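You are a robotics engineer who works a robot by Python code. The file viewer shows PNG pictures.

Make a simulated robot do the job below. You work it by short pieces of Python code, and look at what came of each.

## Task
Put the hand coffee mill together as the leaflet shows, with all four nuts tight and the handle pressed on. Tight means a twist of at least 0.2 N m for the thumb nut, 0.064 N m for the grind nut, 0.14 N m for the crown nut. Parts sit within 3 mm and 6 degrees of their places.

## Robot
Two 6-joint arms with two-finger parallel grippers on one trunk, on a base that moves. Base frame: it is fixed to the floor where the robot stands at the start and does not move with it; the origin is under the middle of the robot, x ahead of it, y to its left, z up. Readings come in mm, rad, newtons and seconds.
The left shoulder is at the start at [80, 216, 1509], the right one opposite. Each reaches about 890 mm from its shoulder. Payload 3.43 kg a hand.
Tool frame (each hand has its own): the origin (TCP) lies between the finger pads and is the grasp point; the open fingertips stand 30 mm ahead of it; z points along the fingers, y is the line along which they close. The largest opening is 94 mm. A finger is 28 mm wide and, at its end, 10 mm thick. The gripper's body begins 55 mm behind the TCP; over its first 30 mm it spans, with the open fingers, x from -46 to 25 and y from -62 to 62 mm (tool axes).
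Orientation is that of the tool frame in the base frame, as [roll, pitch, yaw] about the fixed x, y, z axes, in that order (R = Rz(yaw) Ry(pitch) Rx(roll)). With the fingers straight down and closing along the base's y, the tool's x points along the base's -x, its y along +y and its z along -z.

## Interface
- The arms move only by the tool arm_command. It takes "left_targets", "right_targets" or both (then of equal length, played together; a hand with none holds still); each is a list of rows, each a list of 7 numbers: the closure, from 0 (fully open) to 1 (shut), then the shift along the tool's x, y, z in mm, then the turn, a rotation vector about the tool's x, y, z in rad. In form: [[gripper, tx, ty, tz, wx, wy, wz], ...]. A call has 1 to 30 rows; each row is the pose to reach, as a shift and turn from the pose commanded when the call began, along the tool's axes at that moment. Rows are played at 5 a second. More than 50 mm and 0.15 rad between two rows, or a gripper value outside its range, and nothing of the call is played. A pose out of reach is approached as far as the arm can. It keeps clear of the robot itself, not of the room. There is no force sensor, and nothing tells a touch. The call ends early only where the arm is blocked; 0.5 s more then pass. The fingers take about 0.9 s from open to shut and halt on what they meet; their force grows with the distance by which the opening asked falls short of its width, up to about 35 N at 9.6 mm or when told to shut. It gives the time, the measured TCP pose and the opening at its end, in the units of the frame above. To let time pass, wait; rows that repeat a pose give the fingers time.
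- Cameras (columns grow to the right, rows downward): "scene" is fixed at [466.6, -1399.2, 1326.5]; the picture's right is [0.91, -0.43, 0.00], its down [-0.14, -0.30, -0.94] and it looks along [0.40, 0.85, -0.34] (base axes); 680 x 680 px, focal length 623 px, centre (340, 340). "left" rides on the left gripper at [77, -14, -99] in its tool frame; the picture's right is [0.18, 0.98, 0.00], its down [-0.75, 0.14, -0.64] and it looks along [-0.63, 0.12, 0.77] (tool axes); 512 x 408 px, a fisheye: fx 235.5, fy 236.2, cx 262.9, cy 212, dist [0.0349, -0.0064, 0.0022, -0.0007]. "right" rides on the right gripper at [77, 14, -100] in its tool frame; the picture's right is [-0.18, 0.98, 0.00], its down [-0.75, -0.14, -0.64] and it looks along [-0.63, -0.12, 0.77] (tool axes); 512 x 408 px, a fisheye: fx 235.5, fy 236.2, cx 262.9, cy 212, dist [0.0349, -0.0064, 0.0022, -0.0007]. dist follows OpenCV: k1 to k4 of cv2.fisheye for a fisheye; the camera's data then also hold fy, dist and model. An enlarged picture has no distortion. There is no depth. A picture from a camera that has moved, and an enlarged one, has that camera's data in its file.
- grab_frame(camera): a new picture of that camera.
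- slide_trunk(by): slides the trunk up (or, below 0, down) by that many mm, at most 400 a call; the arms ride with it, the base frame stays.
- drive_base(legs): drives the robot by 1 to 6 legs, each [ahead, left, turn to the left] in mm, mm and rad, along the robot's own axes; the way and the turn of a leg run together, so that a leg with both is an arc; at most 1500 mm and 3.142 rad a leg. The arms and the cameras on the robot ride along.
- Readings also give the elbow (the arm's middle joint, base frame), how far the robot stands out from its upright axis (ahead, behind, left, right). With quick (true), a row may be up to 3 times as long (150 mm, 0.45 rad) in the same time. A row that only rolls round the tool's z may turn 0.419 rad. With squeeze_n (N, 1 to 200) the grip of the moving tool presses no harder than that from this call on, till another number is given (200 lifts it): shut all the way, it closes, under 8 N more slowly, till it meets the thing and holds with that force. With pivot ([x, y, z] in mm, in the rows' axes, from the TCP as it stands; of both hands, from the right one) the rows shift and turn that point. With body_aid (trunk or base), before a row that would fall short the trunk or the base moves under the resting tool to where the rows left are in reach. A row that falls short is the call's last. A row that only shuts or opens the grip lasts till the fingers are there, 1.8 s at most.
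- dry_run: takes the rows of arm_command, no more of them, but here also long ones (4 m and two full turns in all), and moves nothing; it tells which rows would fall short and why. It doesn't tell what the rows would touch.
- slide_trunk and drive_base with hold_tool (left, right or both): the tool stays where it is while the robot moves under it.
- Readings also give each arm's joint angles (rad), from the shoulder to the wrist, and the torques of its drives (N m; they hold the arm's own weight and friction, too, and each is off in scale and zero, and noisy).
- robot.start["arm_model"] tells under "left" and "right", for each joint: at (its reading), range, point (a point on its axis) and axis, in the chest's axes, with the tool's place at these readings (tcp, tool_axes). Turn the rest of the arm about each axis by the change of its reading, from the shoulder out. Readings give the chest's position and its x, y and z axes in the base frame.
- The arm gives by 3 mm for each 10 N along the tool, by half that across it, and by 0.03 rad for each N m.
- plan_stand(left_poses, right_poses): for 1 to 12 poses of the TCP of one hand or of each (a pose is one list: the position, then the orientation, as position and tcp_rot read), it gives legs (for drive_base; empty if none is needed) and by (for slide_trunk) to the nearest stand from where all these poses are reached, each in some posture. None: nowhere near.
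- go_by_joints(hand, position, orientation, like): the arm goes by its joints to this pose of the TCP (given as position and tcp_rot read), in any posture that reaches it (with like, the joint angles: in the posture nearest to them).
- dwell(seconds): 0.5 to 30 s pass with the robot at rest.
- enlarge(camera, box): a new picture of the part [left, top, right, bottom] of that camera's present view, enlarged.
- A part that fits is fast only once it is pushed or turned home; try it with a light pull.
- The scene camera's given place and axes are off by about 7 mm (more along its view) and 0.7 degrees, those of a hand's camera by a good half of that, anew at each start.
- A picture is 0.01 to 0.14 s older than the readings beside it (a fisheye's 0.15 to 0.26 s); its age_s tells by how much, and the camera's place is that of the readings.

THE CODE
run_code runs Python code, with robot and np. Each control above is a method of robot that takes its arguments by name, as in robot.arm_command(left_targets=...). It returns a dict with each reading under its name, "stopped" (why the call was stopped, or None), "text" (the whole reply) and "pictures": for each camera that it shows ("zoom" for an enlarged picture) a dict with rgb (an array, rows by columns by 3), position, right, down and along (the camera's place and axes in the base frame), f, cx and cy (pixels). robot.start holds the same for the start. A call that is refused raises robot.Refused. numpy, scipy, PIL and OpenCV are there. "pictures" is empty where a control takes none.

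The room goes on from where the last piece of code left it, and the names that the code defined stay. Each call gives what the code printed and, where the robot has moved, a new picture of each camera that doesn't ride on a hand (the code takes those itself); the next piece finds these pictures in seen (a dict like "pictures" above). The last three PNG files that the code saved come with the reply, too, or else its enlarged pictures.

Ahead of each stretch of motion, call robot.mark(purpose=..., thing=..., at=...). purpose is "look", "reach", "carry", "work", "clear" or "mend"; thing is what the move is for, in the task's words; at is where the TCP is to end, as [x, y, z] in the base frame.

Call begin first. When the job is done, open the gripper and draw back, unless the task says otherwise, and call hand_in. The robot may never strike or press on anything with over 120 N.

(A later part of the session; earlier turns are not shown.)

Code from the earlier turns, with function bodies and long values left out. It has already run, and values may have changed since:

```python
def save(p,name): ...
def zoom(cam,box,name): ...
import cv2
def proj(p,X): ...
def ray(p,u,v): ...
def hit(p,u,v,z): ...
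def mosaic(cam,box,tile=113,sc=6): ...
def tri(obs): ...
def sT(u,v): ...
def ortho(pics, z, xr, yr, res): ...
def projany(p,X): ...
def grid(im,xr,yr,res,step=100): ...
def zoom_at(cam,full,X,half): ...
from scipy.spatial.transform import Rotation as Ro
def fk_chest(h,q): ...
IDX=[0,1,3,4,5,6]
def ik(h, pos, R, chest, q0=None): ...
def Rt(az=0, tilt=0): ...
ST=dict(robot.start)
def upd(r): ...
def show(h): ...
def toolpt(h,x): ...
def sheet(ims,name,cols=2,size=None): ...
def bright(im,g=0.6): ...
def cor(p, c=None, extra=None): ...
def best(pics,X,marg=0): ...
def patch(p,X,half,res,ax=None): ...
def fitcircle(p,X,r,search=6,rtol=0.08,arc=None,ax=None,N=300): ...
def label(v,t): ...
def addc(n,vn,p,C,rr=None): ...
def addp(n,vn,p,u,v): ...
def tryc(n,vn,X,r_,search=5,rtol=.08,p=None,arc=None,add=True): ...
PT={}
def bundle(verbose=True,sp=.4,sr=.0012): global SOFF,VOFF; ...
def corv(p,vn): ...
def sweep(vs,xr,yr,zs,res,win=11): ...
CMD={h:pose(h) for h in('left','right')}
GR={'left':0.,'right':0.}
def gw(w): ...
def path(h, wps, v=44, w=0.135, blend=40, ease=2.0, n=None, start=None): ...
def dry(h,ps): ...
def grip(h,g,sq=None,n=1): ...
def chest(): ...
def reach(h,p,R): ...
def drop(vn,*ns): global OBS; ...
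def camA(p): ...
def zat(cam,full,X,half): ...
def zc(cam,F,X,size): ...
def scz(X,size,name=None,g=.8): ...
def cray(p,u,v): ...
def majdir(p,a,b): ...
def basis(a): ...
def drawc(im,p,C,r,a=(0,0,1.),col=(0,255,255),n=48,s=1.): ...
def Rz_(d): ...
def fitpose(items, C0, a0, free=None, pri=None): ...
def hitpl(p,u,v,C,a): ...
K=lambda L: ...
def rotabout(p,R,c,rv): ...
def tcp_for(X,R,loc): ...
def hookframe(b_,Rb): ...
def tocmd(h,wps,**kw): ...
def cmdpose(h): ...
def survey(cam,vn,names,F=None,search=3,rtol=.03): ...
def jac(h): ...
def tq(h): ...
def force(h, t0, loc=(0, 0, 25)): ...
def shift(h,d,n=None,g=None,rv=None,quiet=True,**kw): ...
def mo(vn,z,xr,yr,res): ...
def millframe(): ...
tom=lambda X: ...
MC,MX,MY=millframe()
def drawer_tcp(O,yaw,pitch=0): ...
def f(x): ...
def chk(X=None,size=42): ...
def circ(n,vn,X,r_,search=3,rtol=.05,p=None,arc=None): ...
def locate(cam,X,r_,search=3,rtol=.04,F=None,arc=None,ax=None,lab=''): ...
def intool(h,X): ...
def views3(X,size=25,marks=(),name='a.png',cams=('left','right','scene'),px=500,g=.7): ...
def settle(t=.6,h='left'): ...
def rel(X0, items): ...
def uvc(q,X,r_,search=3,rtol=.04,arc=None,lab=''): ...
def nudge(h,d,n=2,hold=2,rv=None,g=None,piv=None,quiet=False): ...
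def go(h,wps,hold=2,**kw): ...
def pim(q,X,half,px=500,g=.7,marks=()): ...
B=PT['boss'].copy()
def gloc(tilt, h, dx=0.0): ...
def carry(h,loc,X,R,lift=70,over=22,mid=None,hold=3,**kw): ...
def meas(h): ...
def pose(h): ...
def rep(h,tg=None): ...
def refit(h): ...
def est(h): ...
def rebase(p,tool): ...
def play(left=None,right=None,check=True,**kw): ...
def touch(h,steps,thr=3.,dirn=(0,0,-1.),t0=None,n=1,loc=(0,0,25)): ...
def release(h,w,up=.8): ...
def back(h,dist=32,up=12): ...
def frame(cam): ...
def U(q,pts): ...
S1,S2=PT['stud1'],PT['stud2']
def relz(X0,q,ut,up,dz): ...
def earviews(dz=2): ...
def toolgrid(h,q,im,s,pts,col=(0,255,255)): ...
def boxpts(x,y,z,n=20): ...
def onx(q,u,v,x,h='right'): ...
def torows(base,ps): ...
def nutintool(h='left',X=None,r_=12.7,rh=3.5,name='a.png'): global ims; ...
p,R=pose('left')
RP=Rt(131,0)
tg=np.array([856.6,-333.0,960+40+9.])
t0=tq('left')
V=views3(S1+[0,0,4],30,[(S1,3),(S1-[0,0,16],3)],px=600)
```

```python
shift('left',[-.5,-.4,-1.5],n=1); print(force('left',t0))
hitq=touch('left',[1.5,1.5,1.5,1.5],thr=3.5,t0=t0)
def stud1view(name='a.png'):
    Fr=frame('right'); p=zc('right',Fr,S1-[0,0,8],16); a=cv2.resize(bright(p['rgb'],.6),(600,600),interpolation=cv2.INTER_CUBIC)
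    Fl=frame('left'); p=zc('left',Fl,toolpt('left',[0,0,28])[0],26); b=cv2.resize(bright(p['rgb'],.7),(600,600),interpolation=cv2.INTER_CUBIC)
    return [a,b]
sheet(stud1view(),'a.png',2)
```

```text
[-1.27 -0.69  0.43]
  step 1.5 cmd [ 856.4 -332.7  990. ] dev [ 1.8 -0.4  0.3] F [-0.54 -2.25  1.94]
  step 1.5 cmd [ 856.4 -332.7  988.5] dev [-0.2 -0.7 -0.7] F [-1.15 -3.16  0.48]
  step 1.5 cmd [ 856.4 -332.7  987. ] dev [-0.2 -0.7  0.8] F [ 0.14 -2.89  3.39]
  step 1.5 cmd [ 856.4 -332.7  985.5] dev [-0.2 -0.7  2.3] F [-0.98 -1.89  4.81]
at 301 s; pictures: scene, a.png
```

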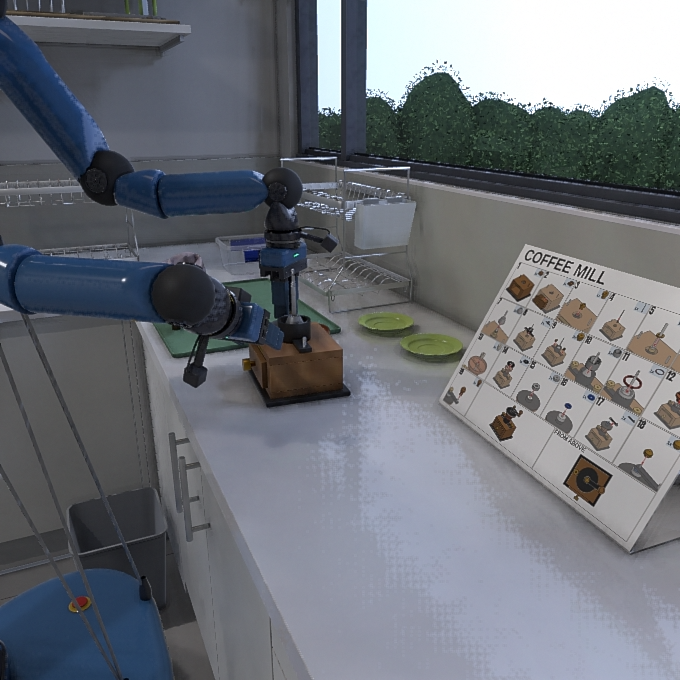

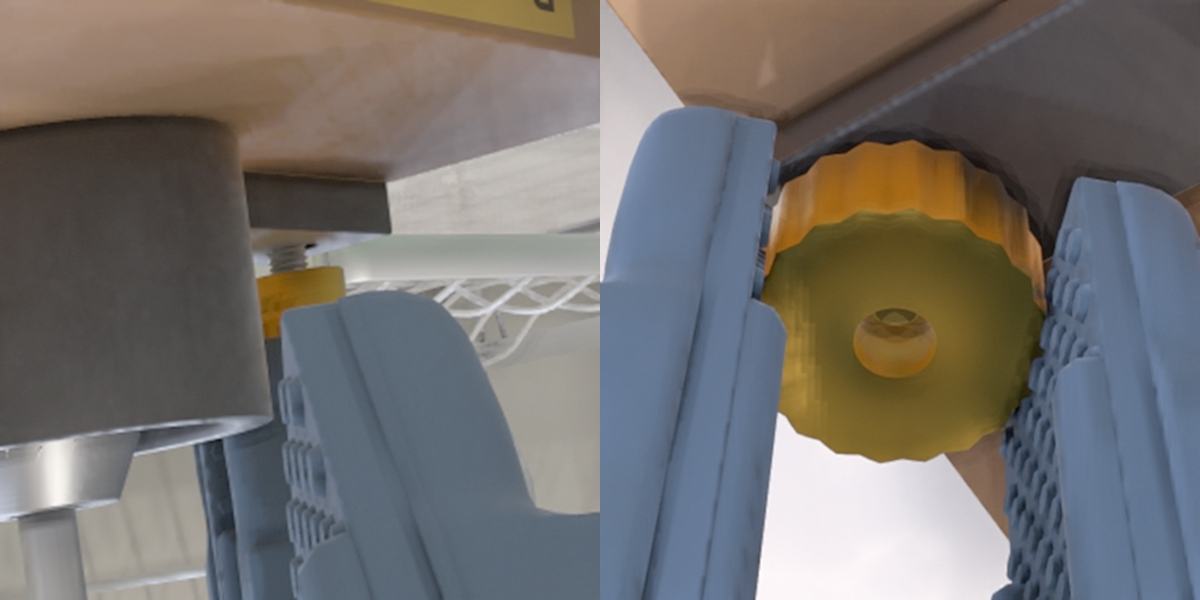

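```python
def rollps(h,ang,d=(0,0,0),g=None,vmax=.41,start=None,g0=None):
    # rows of a roll about the tool's own z (positive: clockwise seen from above); the shift d goes with the first, small row
    p,R=pose(h) if start is None else start; g=GR[h] if g is None else g; A=abs(ang)
    n=1
    while True:
        k=np.arange(n); sp=np.minimum(vmax,np.minimum(.14*(k+1)*1.0,.14*(n-k)*1.0+.04))
        if sp.sum()>=A-1e-9: break
        n+=1
    a=np.cumsum(sp*A/sp.sum())*np.sign(ang)
    return [(p+np.array(d,float),R@Ro.from_rotvec([0,0,x]).as_matrix(),g) for x in a]
def q6(h): return ST[h+'_joint angles'][-1]
robot.mark(purpose='work',thing='thumb nut',at=pose('left')[0].round().tolist())
ps=rollps('left',5.7,d=(0,-.3,0)); print(len(ps))
play(left=ps+[ps[-1]])
print(force('left',t0))
sheet(stud1view(),'a.png',2)
```

```text
16
t=304.6 left cmd [ 856.4 -333.   985.5] w 23.5 meas-cmd [0.5 0.7 0.9] rot [-2.34 -2.47  3.02] q [-0.56  0.5   1.14 -0.   -1.63 -2.85] tq [-0.57 13.1   7.1   0.27 -0.12 -0.07]
[1.22 1.33 4.53]
at 305 s; pictures: scene, a.png
```

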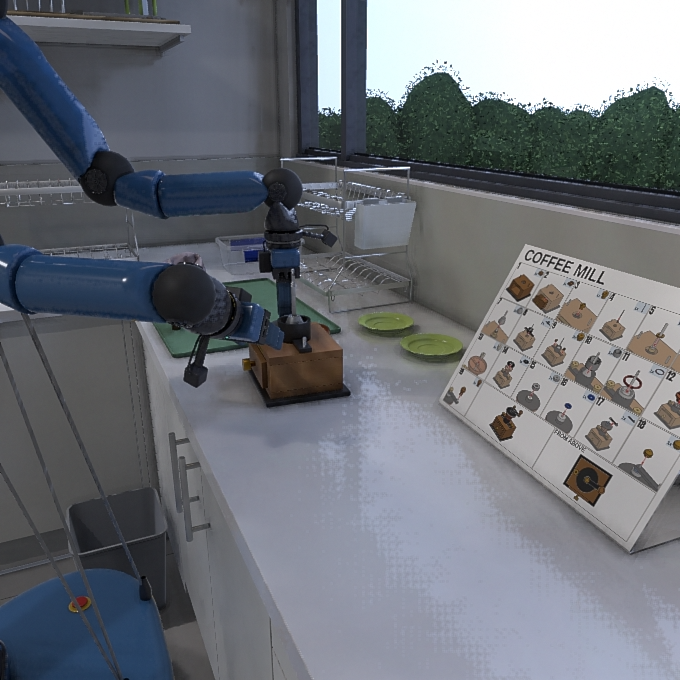

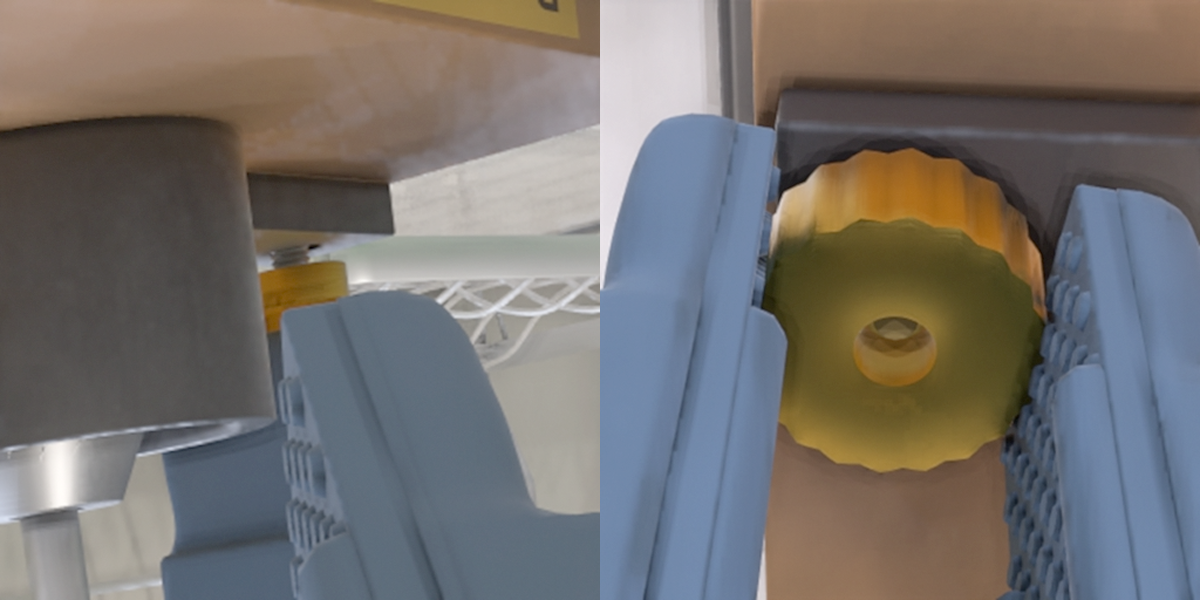

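```python
def rewind(h,ang,w,d=(0,0,0)):
    p,R=pose(h); play(**{h:[(p,R,gw(w))]},quiet=True)
    ps=rollps(h,-ang,d=d); play(**{h:ps},quiet=True)
def close(h,sq):
    upd(robot.arm_command(**{h+'_targets':[[1.,0,0,0,0,0,0]]},squeeze_n=sq)); GR[h]=1.
def turn(h,ang,d=(0,0,0),hold=1,vmax=.41):
    ps=rollps(h,ang,d=d,vmax=vmax); play(**{h:ps+[ps[-1]]*hold})
o=[]
for k in range(2):
    rewind('left',5.7,33,d=(-.1,0,-.5)); t0=tq('left'); close('left',15); print('w',ST['left_width'],force('left',t0))
    turn('left',5.7,d=(0,0,-.8)); print(force('left',t0))
    o+=stud1view()
sheet(o,'a.png',2)
```

```text
w 25.0 [3.27 1.42 0.01]
t=315.6 left cmd [ 856.3 -333.   984.2] w 23.6 meas-cmd [-0.9  0.3  0.5] rot [-0.3   1.12 -2.97] q [-0.56  0.5   1.13  0.   -1.63 -2.85] tq [ 1.2  16.98  8.25 -0.23 -0.07 -0.02]
[ 0.09 -1.16 -2.59]
w 25.0 [-0.42  0.62 -0.62]
t=326.6 left cmd [ 856.2 -333.   982.9] w 23.5 meas-cmd [ 0.4  0.6 -0.9] rot [-0.03  2.09 -2.97] q [-0.56  0.5   1.12  0.   -1.62 -2.85] tq [ 0.32 15.59  7.56 -0.11 -0.44 -0.07]
[ 1.22 -0.72 -1.67]
at 327 s; pictures: scene, a.png
```

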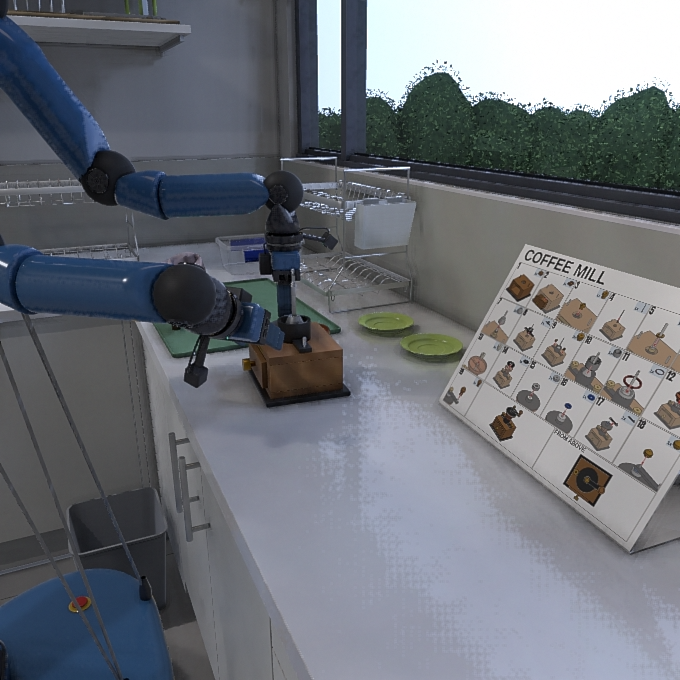

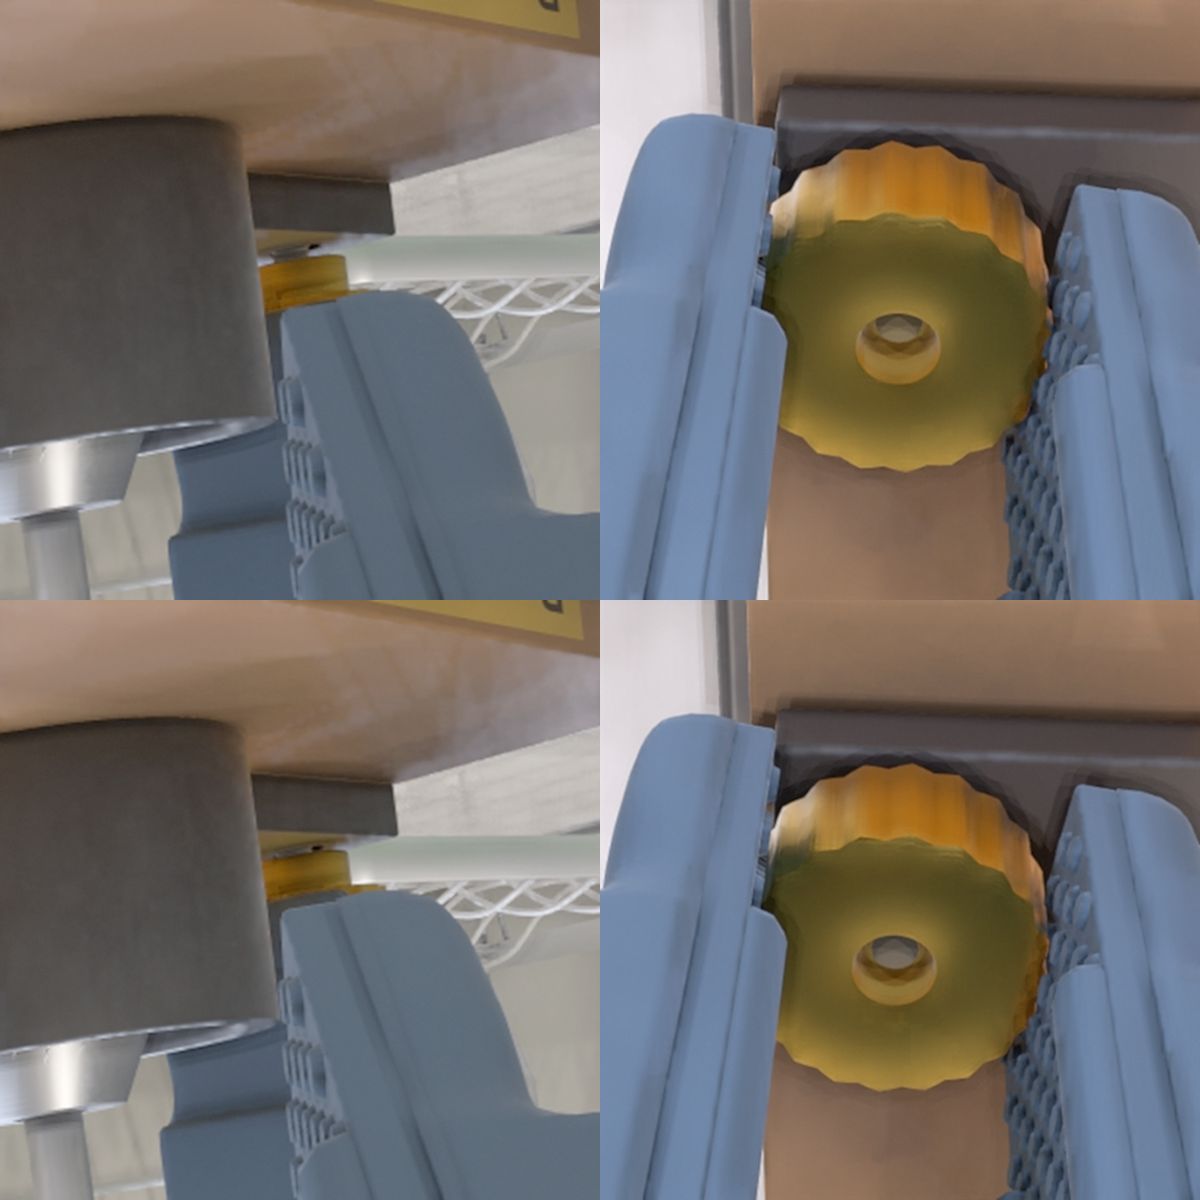

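```python
print(pose('right'),ST['right_joint angles'],ST['right_elbow'],ST['left_elbow'])
Pc=B+MX*(-52); Pc[2]=936
for az in(0,15,30,45):
    for tl in(40,50,58):
        R=Rt(az,tl); tg=tcp_for(Pc,R,[14.5,0,30]); q,e=reach('right',tg,R)
        r=robot.dry_run(right_targets=torows(pose('right'),path('right',[(tg+[-10,-10,35],R,gw(24)),(tg,R,gw(24))])))
        print(az,tl,tg,q[IDX],e,r['text'][:150])
```

```text
(array([ 731.8, -529.1, 1002.4]), array([[-0.37, -0.71,  0.59],
       [-0.37,  0.7 ,  0.61],
       [-0.85,  0.01, -0.53]])) [0.7, -0.253, 0.0, 1.826, 1.011, -1.51, -1.525] [368.1, -445.3, 1148.9] [588.0, -162.8, 1208.8]
0 40 [ 788.75 -391.45  968.3 ] [-0.37 -0.25  1.87 -0.28 -0.97  0.45] 0.0 right hand would fall short: row 1, 2, 3, 4, 5, 6, 7, 8, 9, 10 (row 1: the arm would meet the robot's body; short by 3.0 mm and 0.017 rad; another pos
0 50 [ 783.26 -391.45  966.39] [-0.42 -0.32  1.83 -0.47 -0.74  0.63] 0.0 right hand would fall short: row 1, 2, 3, 4, 5, 6, 7, 8, 9 (row 1: the arm would meet the robot's body; short by 5.0 mm and 0.035 rad; another posture
0 58 [ 779.17 -391.45  964.19] [-0.45 -0.36  1.78 -0.73 -0.58  0.89] 0.0 right hand would fall short: row 1, 2, 3, 4, 5, 6, 7, 8, 9 (row 1: the arm would meet the robot's body; short by 4.0 mm and 0.035 rad; another posture
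15 40 [ 789.03 -393.57  968.3 ] [-0.23 -0.27  1.88  0.03 -0.91 -0.05] 0.0 right hand would fall short: row 1, 2, 3, 4, 5, 6, 7, 8 (row 1: the arm would meet the robot's body; short by 5.0 mm and 0.017 rad; another posture of
15 50 [ 783.73 -394.99  966.39] [-0.23 -0.34  1.85  0.05 -0.64 -0.07] 0.0 right hand would fall short: row 1, 2, 3, 4, 5, 6, 7 (row 1: the arm would meet the robot's body; short by 7.0 mm and 0.035 rad; another posture of th
15 58 [ 779.77 -396.05  964.19] [-0.22 -0.38  1.8   0.1  -0.4  -0.11] 0.0 right hand would fall short: row 1, 2, 3, 4, 5, 6, 7 (row 1: the arm would meet the robot's body; short by 7.0 mm and 0.035 rad; another posture of th
30 40 [ 789.84 -395.54  968.3 ] [-0.1  -0.24  1.86  0.33 -0.99 -0.53] 0.0 right hand would fall short: row 1, 2, 3, 4, 5, 6 (row 1: the arm would meet the robot's body; short by 6.0 mm and 0.017 rad; another posture of the a
30 50 [ 785.09 -398.28  966.39] [-0.04 -0.31  1.83  0.54 -0.78 -0.73] 0.0 right hand would fall short: row 1, 2, 3, 4, 5, 6 (row 1: the arm would meet the robot's body; short by 8.0 mm and 0.017 rad; another posture of the a
30 58 [ 781.55 -400.33  964.19] [ 0.   -0.35  1.77  0.8  -0.64 -0.99] 0.0 right hand would fall short: row 1, 2, 3, 4, 5, 6 (row 1: the arm would meet the robot's body; short by 7.0 mm and 0.017 rad; another posture of the a
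45 40 [ 791.14 -397.24  968.3 ] [ 0.01 -0.19  1.81  0.53 -1.15 -0.9 ] 0.0 every row is in reach
45 50 [ 787.26 -401.11  966.39] [ 0.09 -0.23  1.77  0.76 -1.04 -1.12] 0.0 every row is in reach
45 58 [ 784.37 -404.01  964.19] [ 0.16 -0.25  1.7   0.98 -0.98 -1.33] 0.0 every row is in reach
at 327 s; pictures: scene
```

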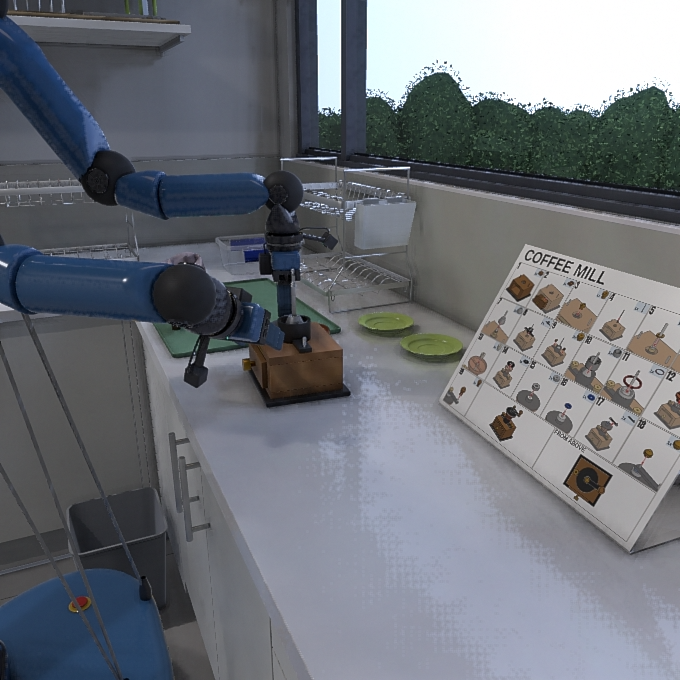

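```python
Pc=B+MX*(-53)+MY*8; Pc[2]=936
RS=Rt(45,58); tg=tcp_for(Pc+[0,0,4],RS,[14.5,0,30]); print(tg)
robot.mark(purpose='reach',thing='mill body (to steady it)',at=(tg-[0,0,7]).round().tolist())
go('right',[(tg+[-12,-25,22],RS,gw(10)),(tg,RS,gw(8))],v=36,blend=20,hold=2)
tr0=tq('right')
V=views3(Pc,40,[],cams=('right','left'),px=600)
```

```text
[ 784.31 -395.95  968.19]
t=330.2 right cmd [ 784.31 -395.95  968.19] w 22.6 meas-cmd [-1.71 -1.65  2.01] rot [ 2.35 -5.74  4.29] q [ 0.15 -0.27  1.73  0.97 -0.98 -1.31] tq [ 1.02  5.11  6.69  0.6   0.59 -0.02]
at 331 s; pictures: scene, a.png
```

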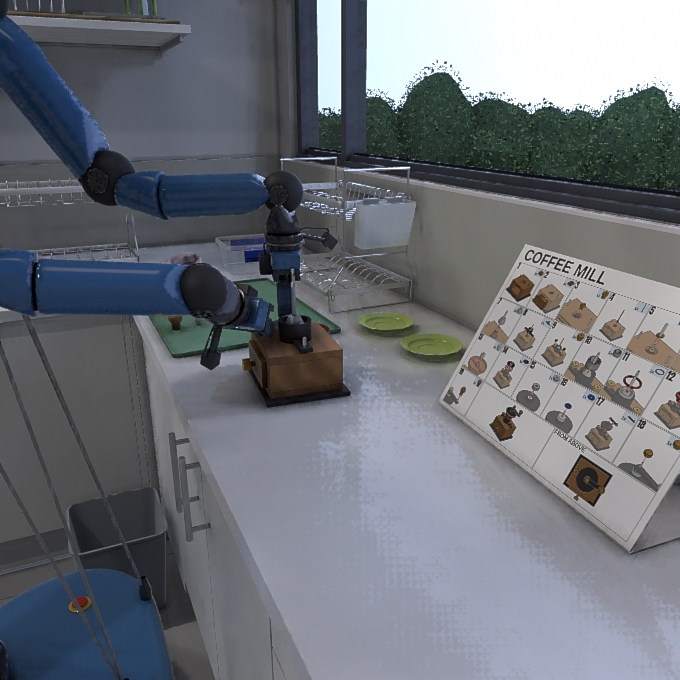

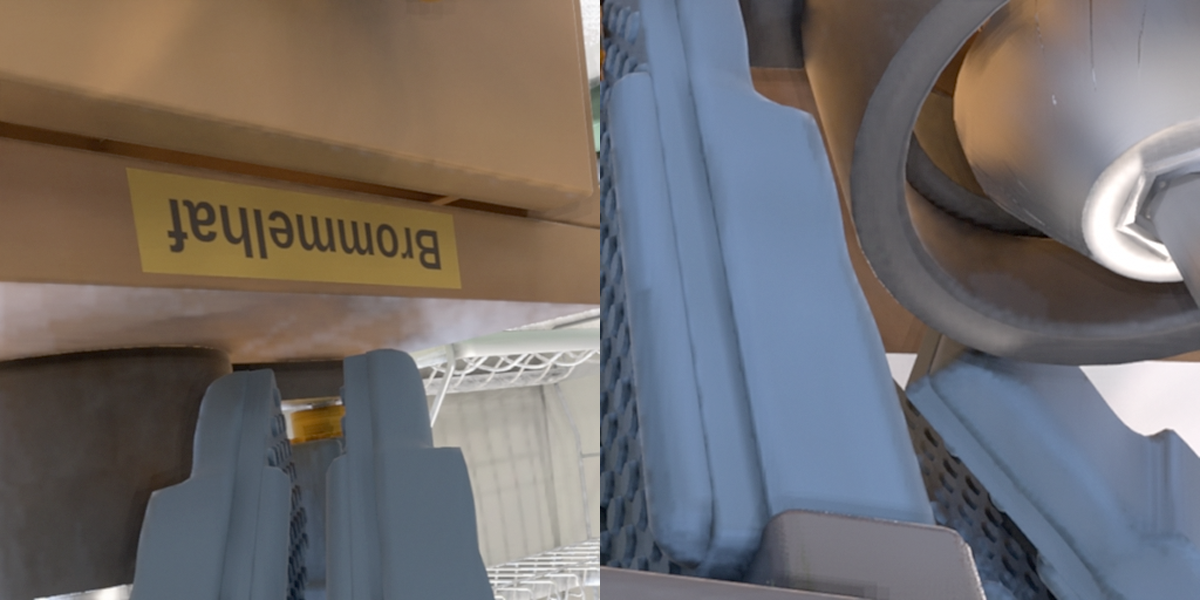

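```python
robot.mark(purpose='work',thing='mill body (steadying)',at=(tg-[0,0,8]).round().tolist())
touch('right',[6,2,1.5,1.5],thr=10,t0=tr0)
robot.mark(purpose='work',thing='thumb nut',at=pose('left')[0].round().tolist())
rewind('left',5.7,33,d=(-.3,0,0)); t0=tq('left'); close('left',15); print('w',ST['left_width'],force('left',t0))
turn('left',5.7,d=(0,0,-.8)); print(force('left',t0))
sheet(stud1view(),'a.png',2)
```

```text
step 6 cmd [ 784.31 -395.95  962.19] dev [ 0.69 -1.85  3.91] F [ 0.81 -1.82 -0.72]
  step 2 cmd [ 784.31 -395.95  960.19] dev [-0.11 -0.95  5.01] F [ 0.35 -1.21  3.5 ]
  step 1.5 cmd [ 784.31 -395.95  958.69] dev [ 0.19 -0.85  6.41] F [ 0.12 -1.26  8.11]
  step 1.5 cmd [ 784.31 -395.95  957.19] dev [ 0.69 -1.25  6.41] F [ 1.13 -0.53 11.31]
w 25.0 [ 1.73 -0.03  1.89]
t=344.7 left cmd [ 855.9 -333.   982.1] w 23.6 meas-cmd [ 1.6  0.9 -0.9] rot [ 2.22 -1.67 -4.97] q [-0.56  0.5   1.11 -0.   -1.62 -2.85] tq [-0.97 15.67  7.99  0.58 -0.09 -0.03]
[ 1.98  2.06 -0.67]
at 345 s; pictures: scene, a.png
```

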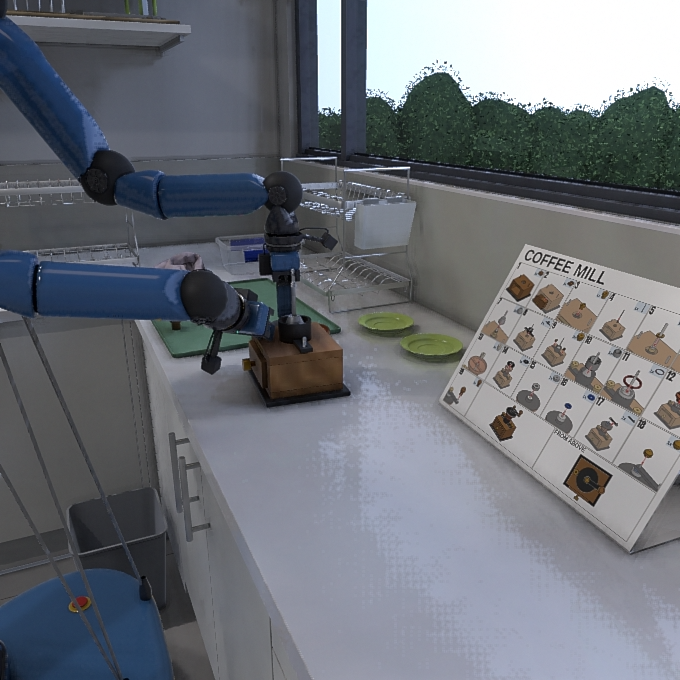

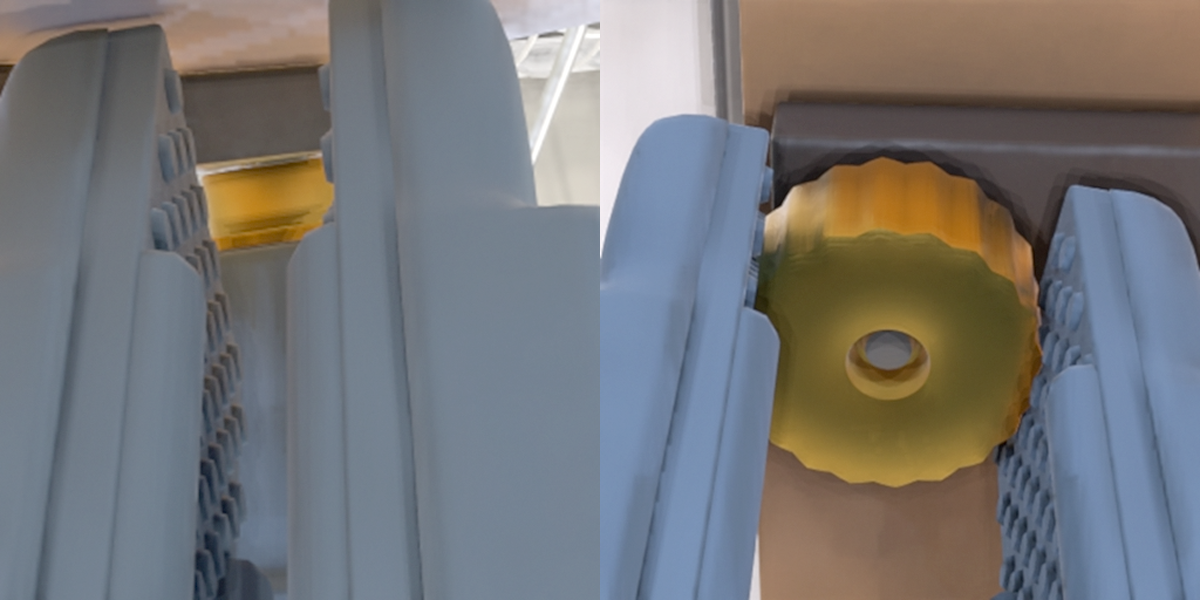

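```python
rewind('left',4.4,33,d=(0,0,0)); t0=tq('left'); close('left',22); print('w',ST['left_width'],t0)
def tighten(h,first,step,lim,maxang):
    a=0; s=first
    while a<maxang-1e-6:
        s=min(s,maxang-a); ps=rollps(h,s); play(**{h:ps},quiet=True); a+=s
        e=Ro.from_matrix(meas(h)[1]@CMD[h][1].T).as_rotvec()[2]
        print(f'  turned {a:.2f} tq6 {tq(h)[-1]:.2f} lag {e*1000:.0f} w {ST[h+"_width"]} q6 {q6(h):.2f}')
        if tq(h)[-1]<-lim: return True
        s=step
    return False
tighten('left',1.5,.3,.3,4.3)
sheet(stud1view(),'a.png',2)
```

```text
w 25.2 [ 0.88 15.31  8.24 -0.01  0.05 -0.04]
  turned 1.50 tq6 -0.01 lag 2 w 25.2 q6 0.05
  turned 1.80 tq6 -0.04 lag -3 w 25.2 q6 -0.25
  turned 2.10 tq6 -0.09 lag -2 w 25.1 q6 -0.55
  turned 2.40 tq6 -0.03 lag -4 w 25.1 q6 -0.85
  turned 2.70 tq6 -0.11 lag 2 w 25.1 q6 -1.15
  turned 3.00 tq6 -0.16 lag 0 w 24.9 q6 -1.45
  turned 3.30 tq6 -0.22 lag 6 w 24.9 q6 -1.75
  turned 3.60 tq6 -0.05 lag -3 w 24.7 q6 -2.06
  turned 3.90 tq6 -0.12 lag 5 w 23.5 q6 -2.35
  turned 4.20 tq6 -0.30 lag 4 w 23.6 q6 -2.65
  turned 4.30 tq6 -0.29 lag 7 w 23.6 q6 -2.74
at 367 s; pictures: scene, a.png
```

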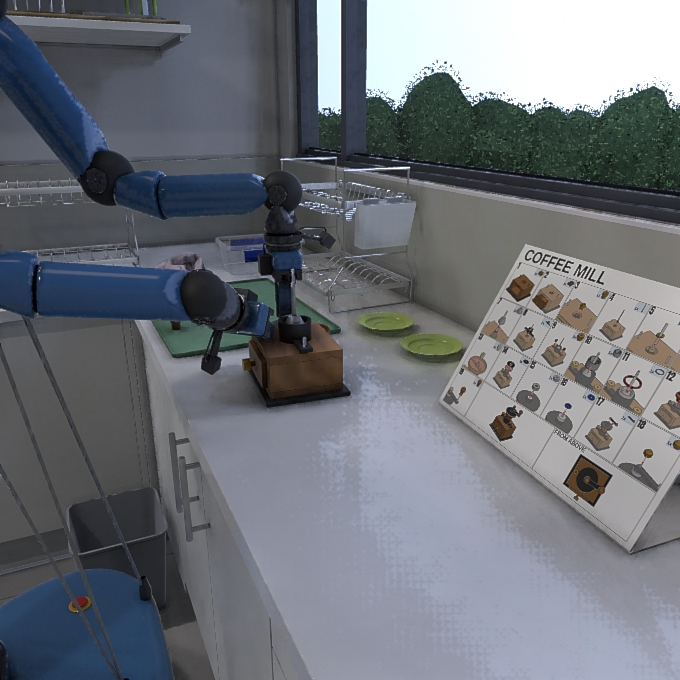

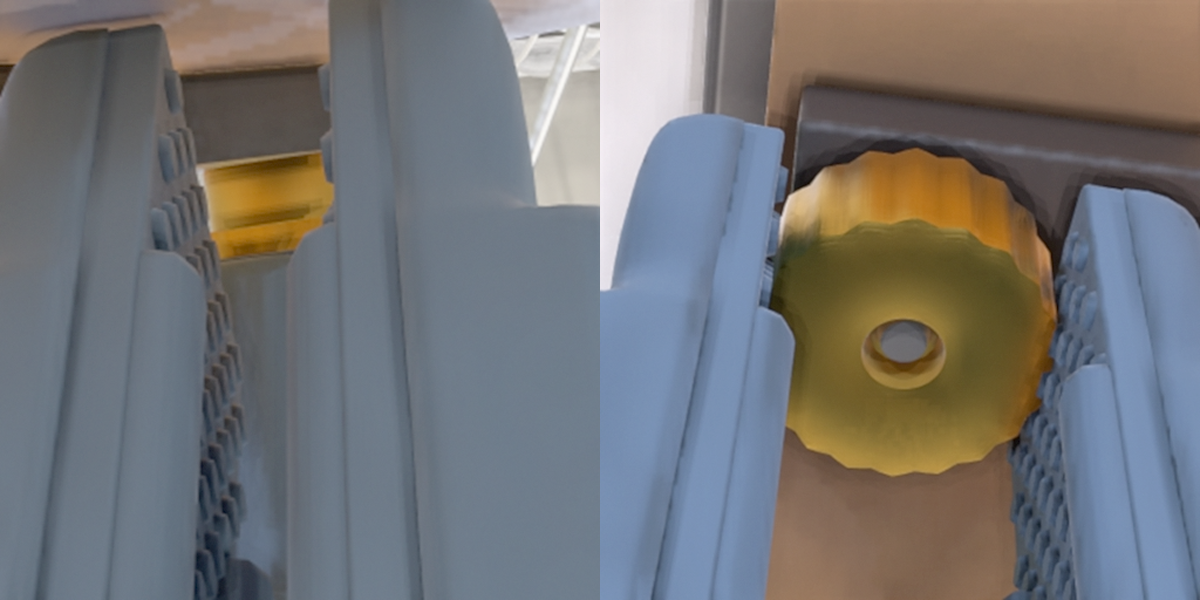

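```python
close('left',34); settle(.6)
def nutpic(h='left',size=18,loc=(0,0,21),px=500):
    Fl=frame(h); p=zc(h,Fl,toolpt(h,loc)[0],size); return cv2.resize(bright(p['rgb'],.7),(px,px),interpolation=cv2.INTER_CUBIC)
o=[nutpic()]
tighten('left',.1,.1,.45,.1); o.append(nutpic())
tighten('left',.1,.1,.45,.1); o.append(nutpic())
sheet(o,'a.png',3)
```

```text
t=368.6 left cmd [ 855.9 -333.   982.1] w 23.5 meas-cmd [ 1.3 -0.8  0.6] rot [-5.85 -1.   -2.98] q [-0.56  0.5   1.12  0.   -1.62 -2.75] tq [ 0.07 14.74  7.7   0.09 -0.35 -0.11]
  turned 0.10 tq6 -0.31 lag 14 w 23.5 q6 -2.84
  turned 0.10 tq6 -0.35 lag 6 w 23.5 q6 -2.94
at 371 s; pictures: scene, a.png
```

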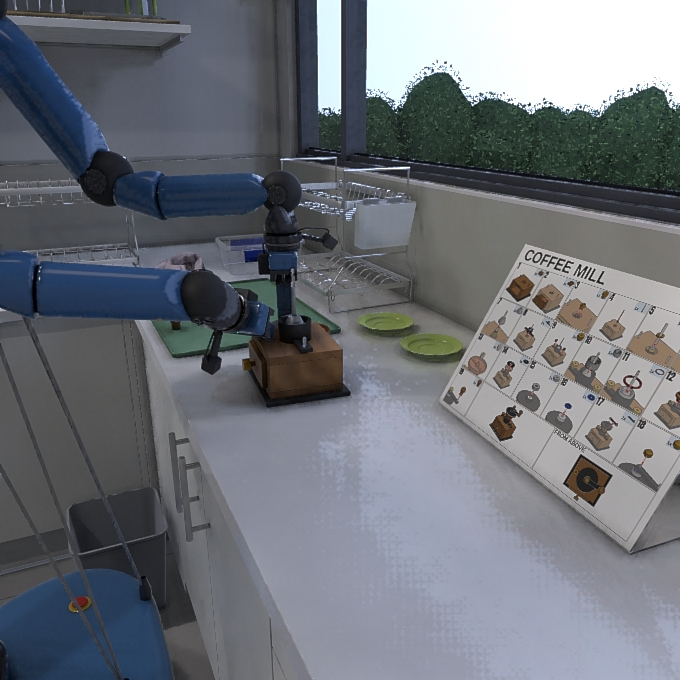

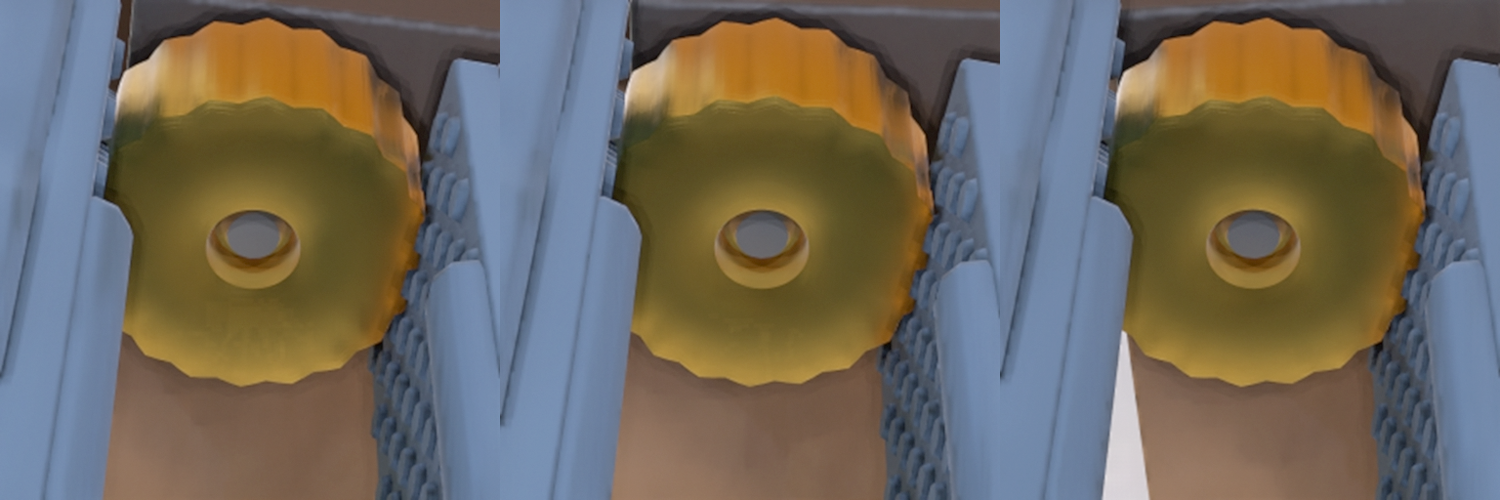

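```python
rewind('left',1.0,31); t0=tq('left'); close('left',34); settle(.7); print(t0)
o=[nutpic()]
tighten('left',.25,.15,.42,.85); o.append(nutpic())
sheet(o,'a.png',3)
```

```text
t=376.6 left cmd [ 855.9 -333.   982.1] w 24.4 meas-cmd [ 1.1  1.1 -1. ] rot [ 0.83 -5.57 -1.98] q [-0.56  0.5   1.12 -0.   -1.62 -1.95] tq [ 0.71 14.43  7.32 -0.3  -0.56 -0.02]
[ 0.74 15.94  7.73 -0.11  0.02 -0.04]
  turned 0.25 tq6 -0.35 lag 12 w 23.4 q6 -2.19
  turned 0.40 tq6 -0.37 lag 11 w 23.4 q6 -2.34
  turned 0.55 tq6 -0.37 lag 13 w 23.4 q6 -2.49
  turned 0.70 tq6 -0.42 lag 19 w 23.4 q6 -2.63
  turned 0.85 tq6 -0.46 lag 14 w 23.4 q6 -2.78
at 383 s; pictures: scene, a.png
```

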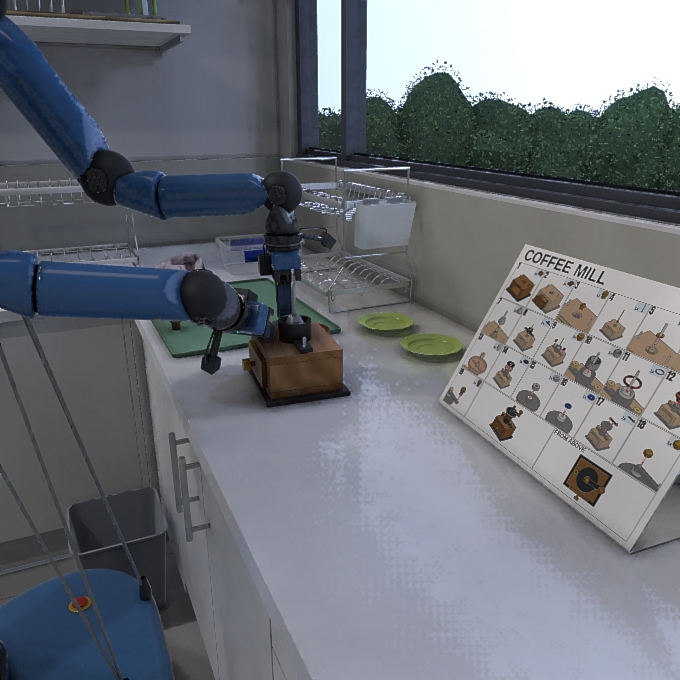

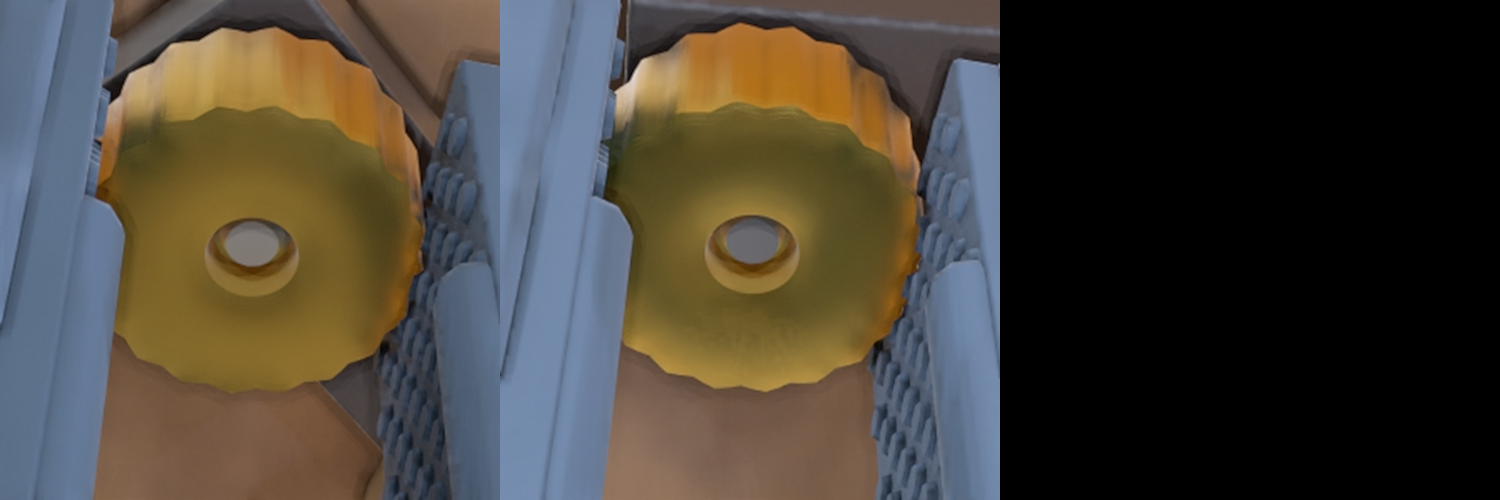

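```python
p,R=pose('left'); az0=np.degrees(np.arctan2(-R[1,0],-R[0,0])); print(az0)
X2=np.array([840.6,-463.2,982.])
def azrows(X,a0,a1,n): return [(np.array(X,float),Rt(a,0),gw(34)) for a in np.linspace(a0,a1,n)]
ps=[(p+[0,0,130],R,gw(34)),(X2+[0,0,130],Rt(-200,0),gw(34)),(X2+[0,0,60],Rt(-200,0),gw(34))]+azrows(X2,-205,120,24)
print(robot.dry_run(left_targets=torows(pose('left'),ps))['text'])
```

```text
167.27884575108445
every row is in reach
at 384 s; pictures: scene
```

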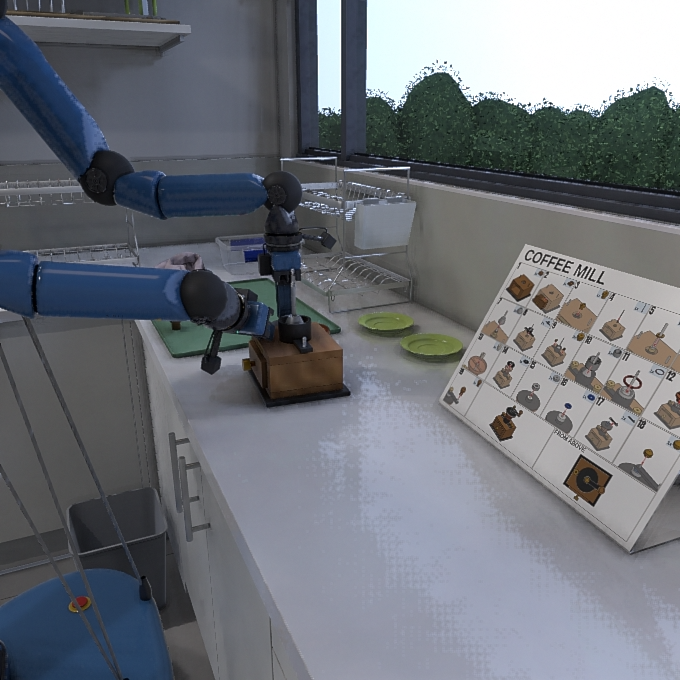

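```python
p,R=pose('left'); NB=PT['nutB']; RG=Rt(3,0)
robot.mark(purpose='clear',thing='thumb nut',at=(p+[0,10,40]).round().tolist())
play(left=[(p,R,gw(33))],quiet=True)
hov=np.array([NB[0]+1,NB[1],893+36])
robot.mark(purpose='reach',thing='thumb nut',at=hov.round().tolist())
go('left',[(p+[0,3,32],Rt(-185,0),gw(33)),(p+[-6,90,48],Rt(-158,0),gw(36)),([815,-20,1010],Rt(-85,0),gw(40)),(hov+[3,-45,35],Rt(-14,0),gw(40)),(hov,RG,gw(40))],hold=3,w=.145,blend=25)
F=frame('left'); ims=[]
C1=locate('left',NB,12.5,F=F,rtol=.06); C2=locate('left',NB,3.5,F=F,rtol=.1)
sheet([np.vstack(ims),cv2.resize(bright(F['rgb'],.7),None,fx=1.5,fy=1.5)],'a.png',2)
V=views3(np.array([848.7,-397.6,950]),100,[(S1,3),(S2,3)],cams=('scene',),name='b.png',px=800)
```

```text
t=390.9 left cmd [786.07 238.21 929.  ] w 40.3 meas-cmd [ 2.33 -0.31  0.6 ] rot [-6.43 -3.34 -0.78] q [ 0.66  0.35  1.19  0.   -1.54 -0.61] tq [ 0.01 13.    8.   -0.1  -0.06 -0.07]
at 391 s; pictures: scene, a.png, b.png
```

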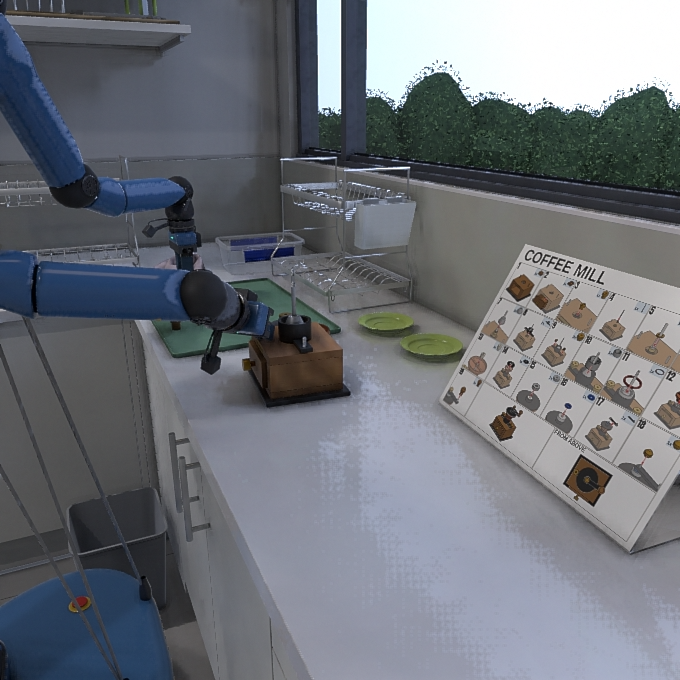

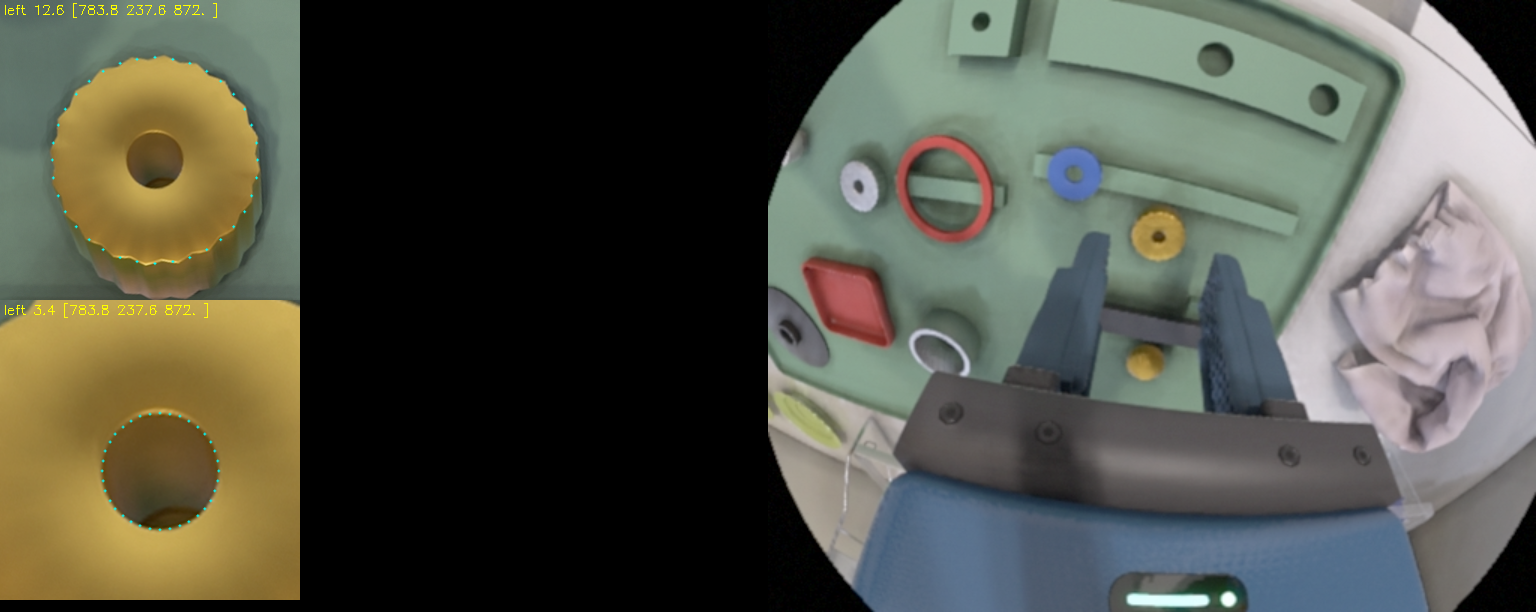

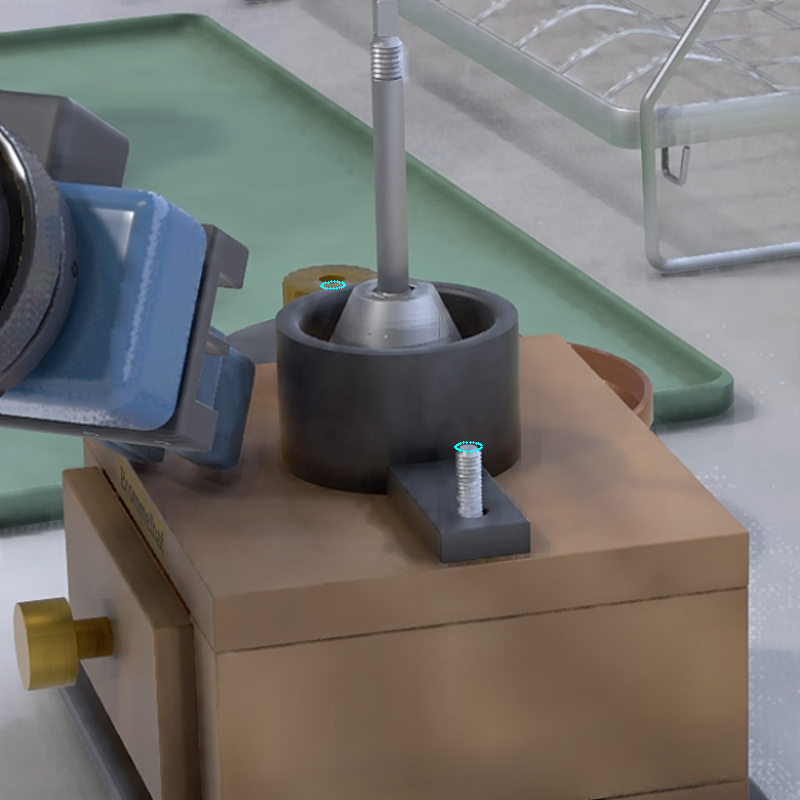

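```python
tg=np.array([784.2,237.7,893.]); robot.mark(purpose='reach',thing='thumb nut',at=tg.round().tolist())
go('left',[(tg,RG,gw(35))],v=22,hold=3)
NUT1=nutintool(X=NB,r_=12.5)
```

```text
t=392.9 left cmd [784.2 237.7 893. ] w 35.6 meas-cmd [ 0.3 -0.6 -1.8] rot [-3.29 -6.17 -4.78] q [ 0.67  0.37  1.04  0.01 -1.41 -0.61] tq [ 0.31 13.12  7.75 -0.07 -0.04  0.  ]
[-1.23 -0.81 21.04] [-1.29 -0.76 21.04]
at 393 s; pictures: scene, a.png
```

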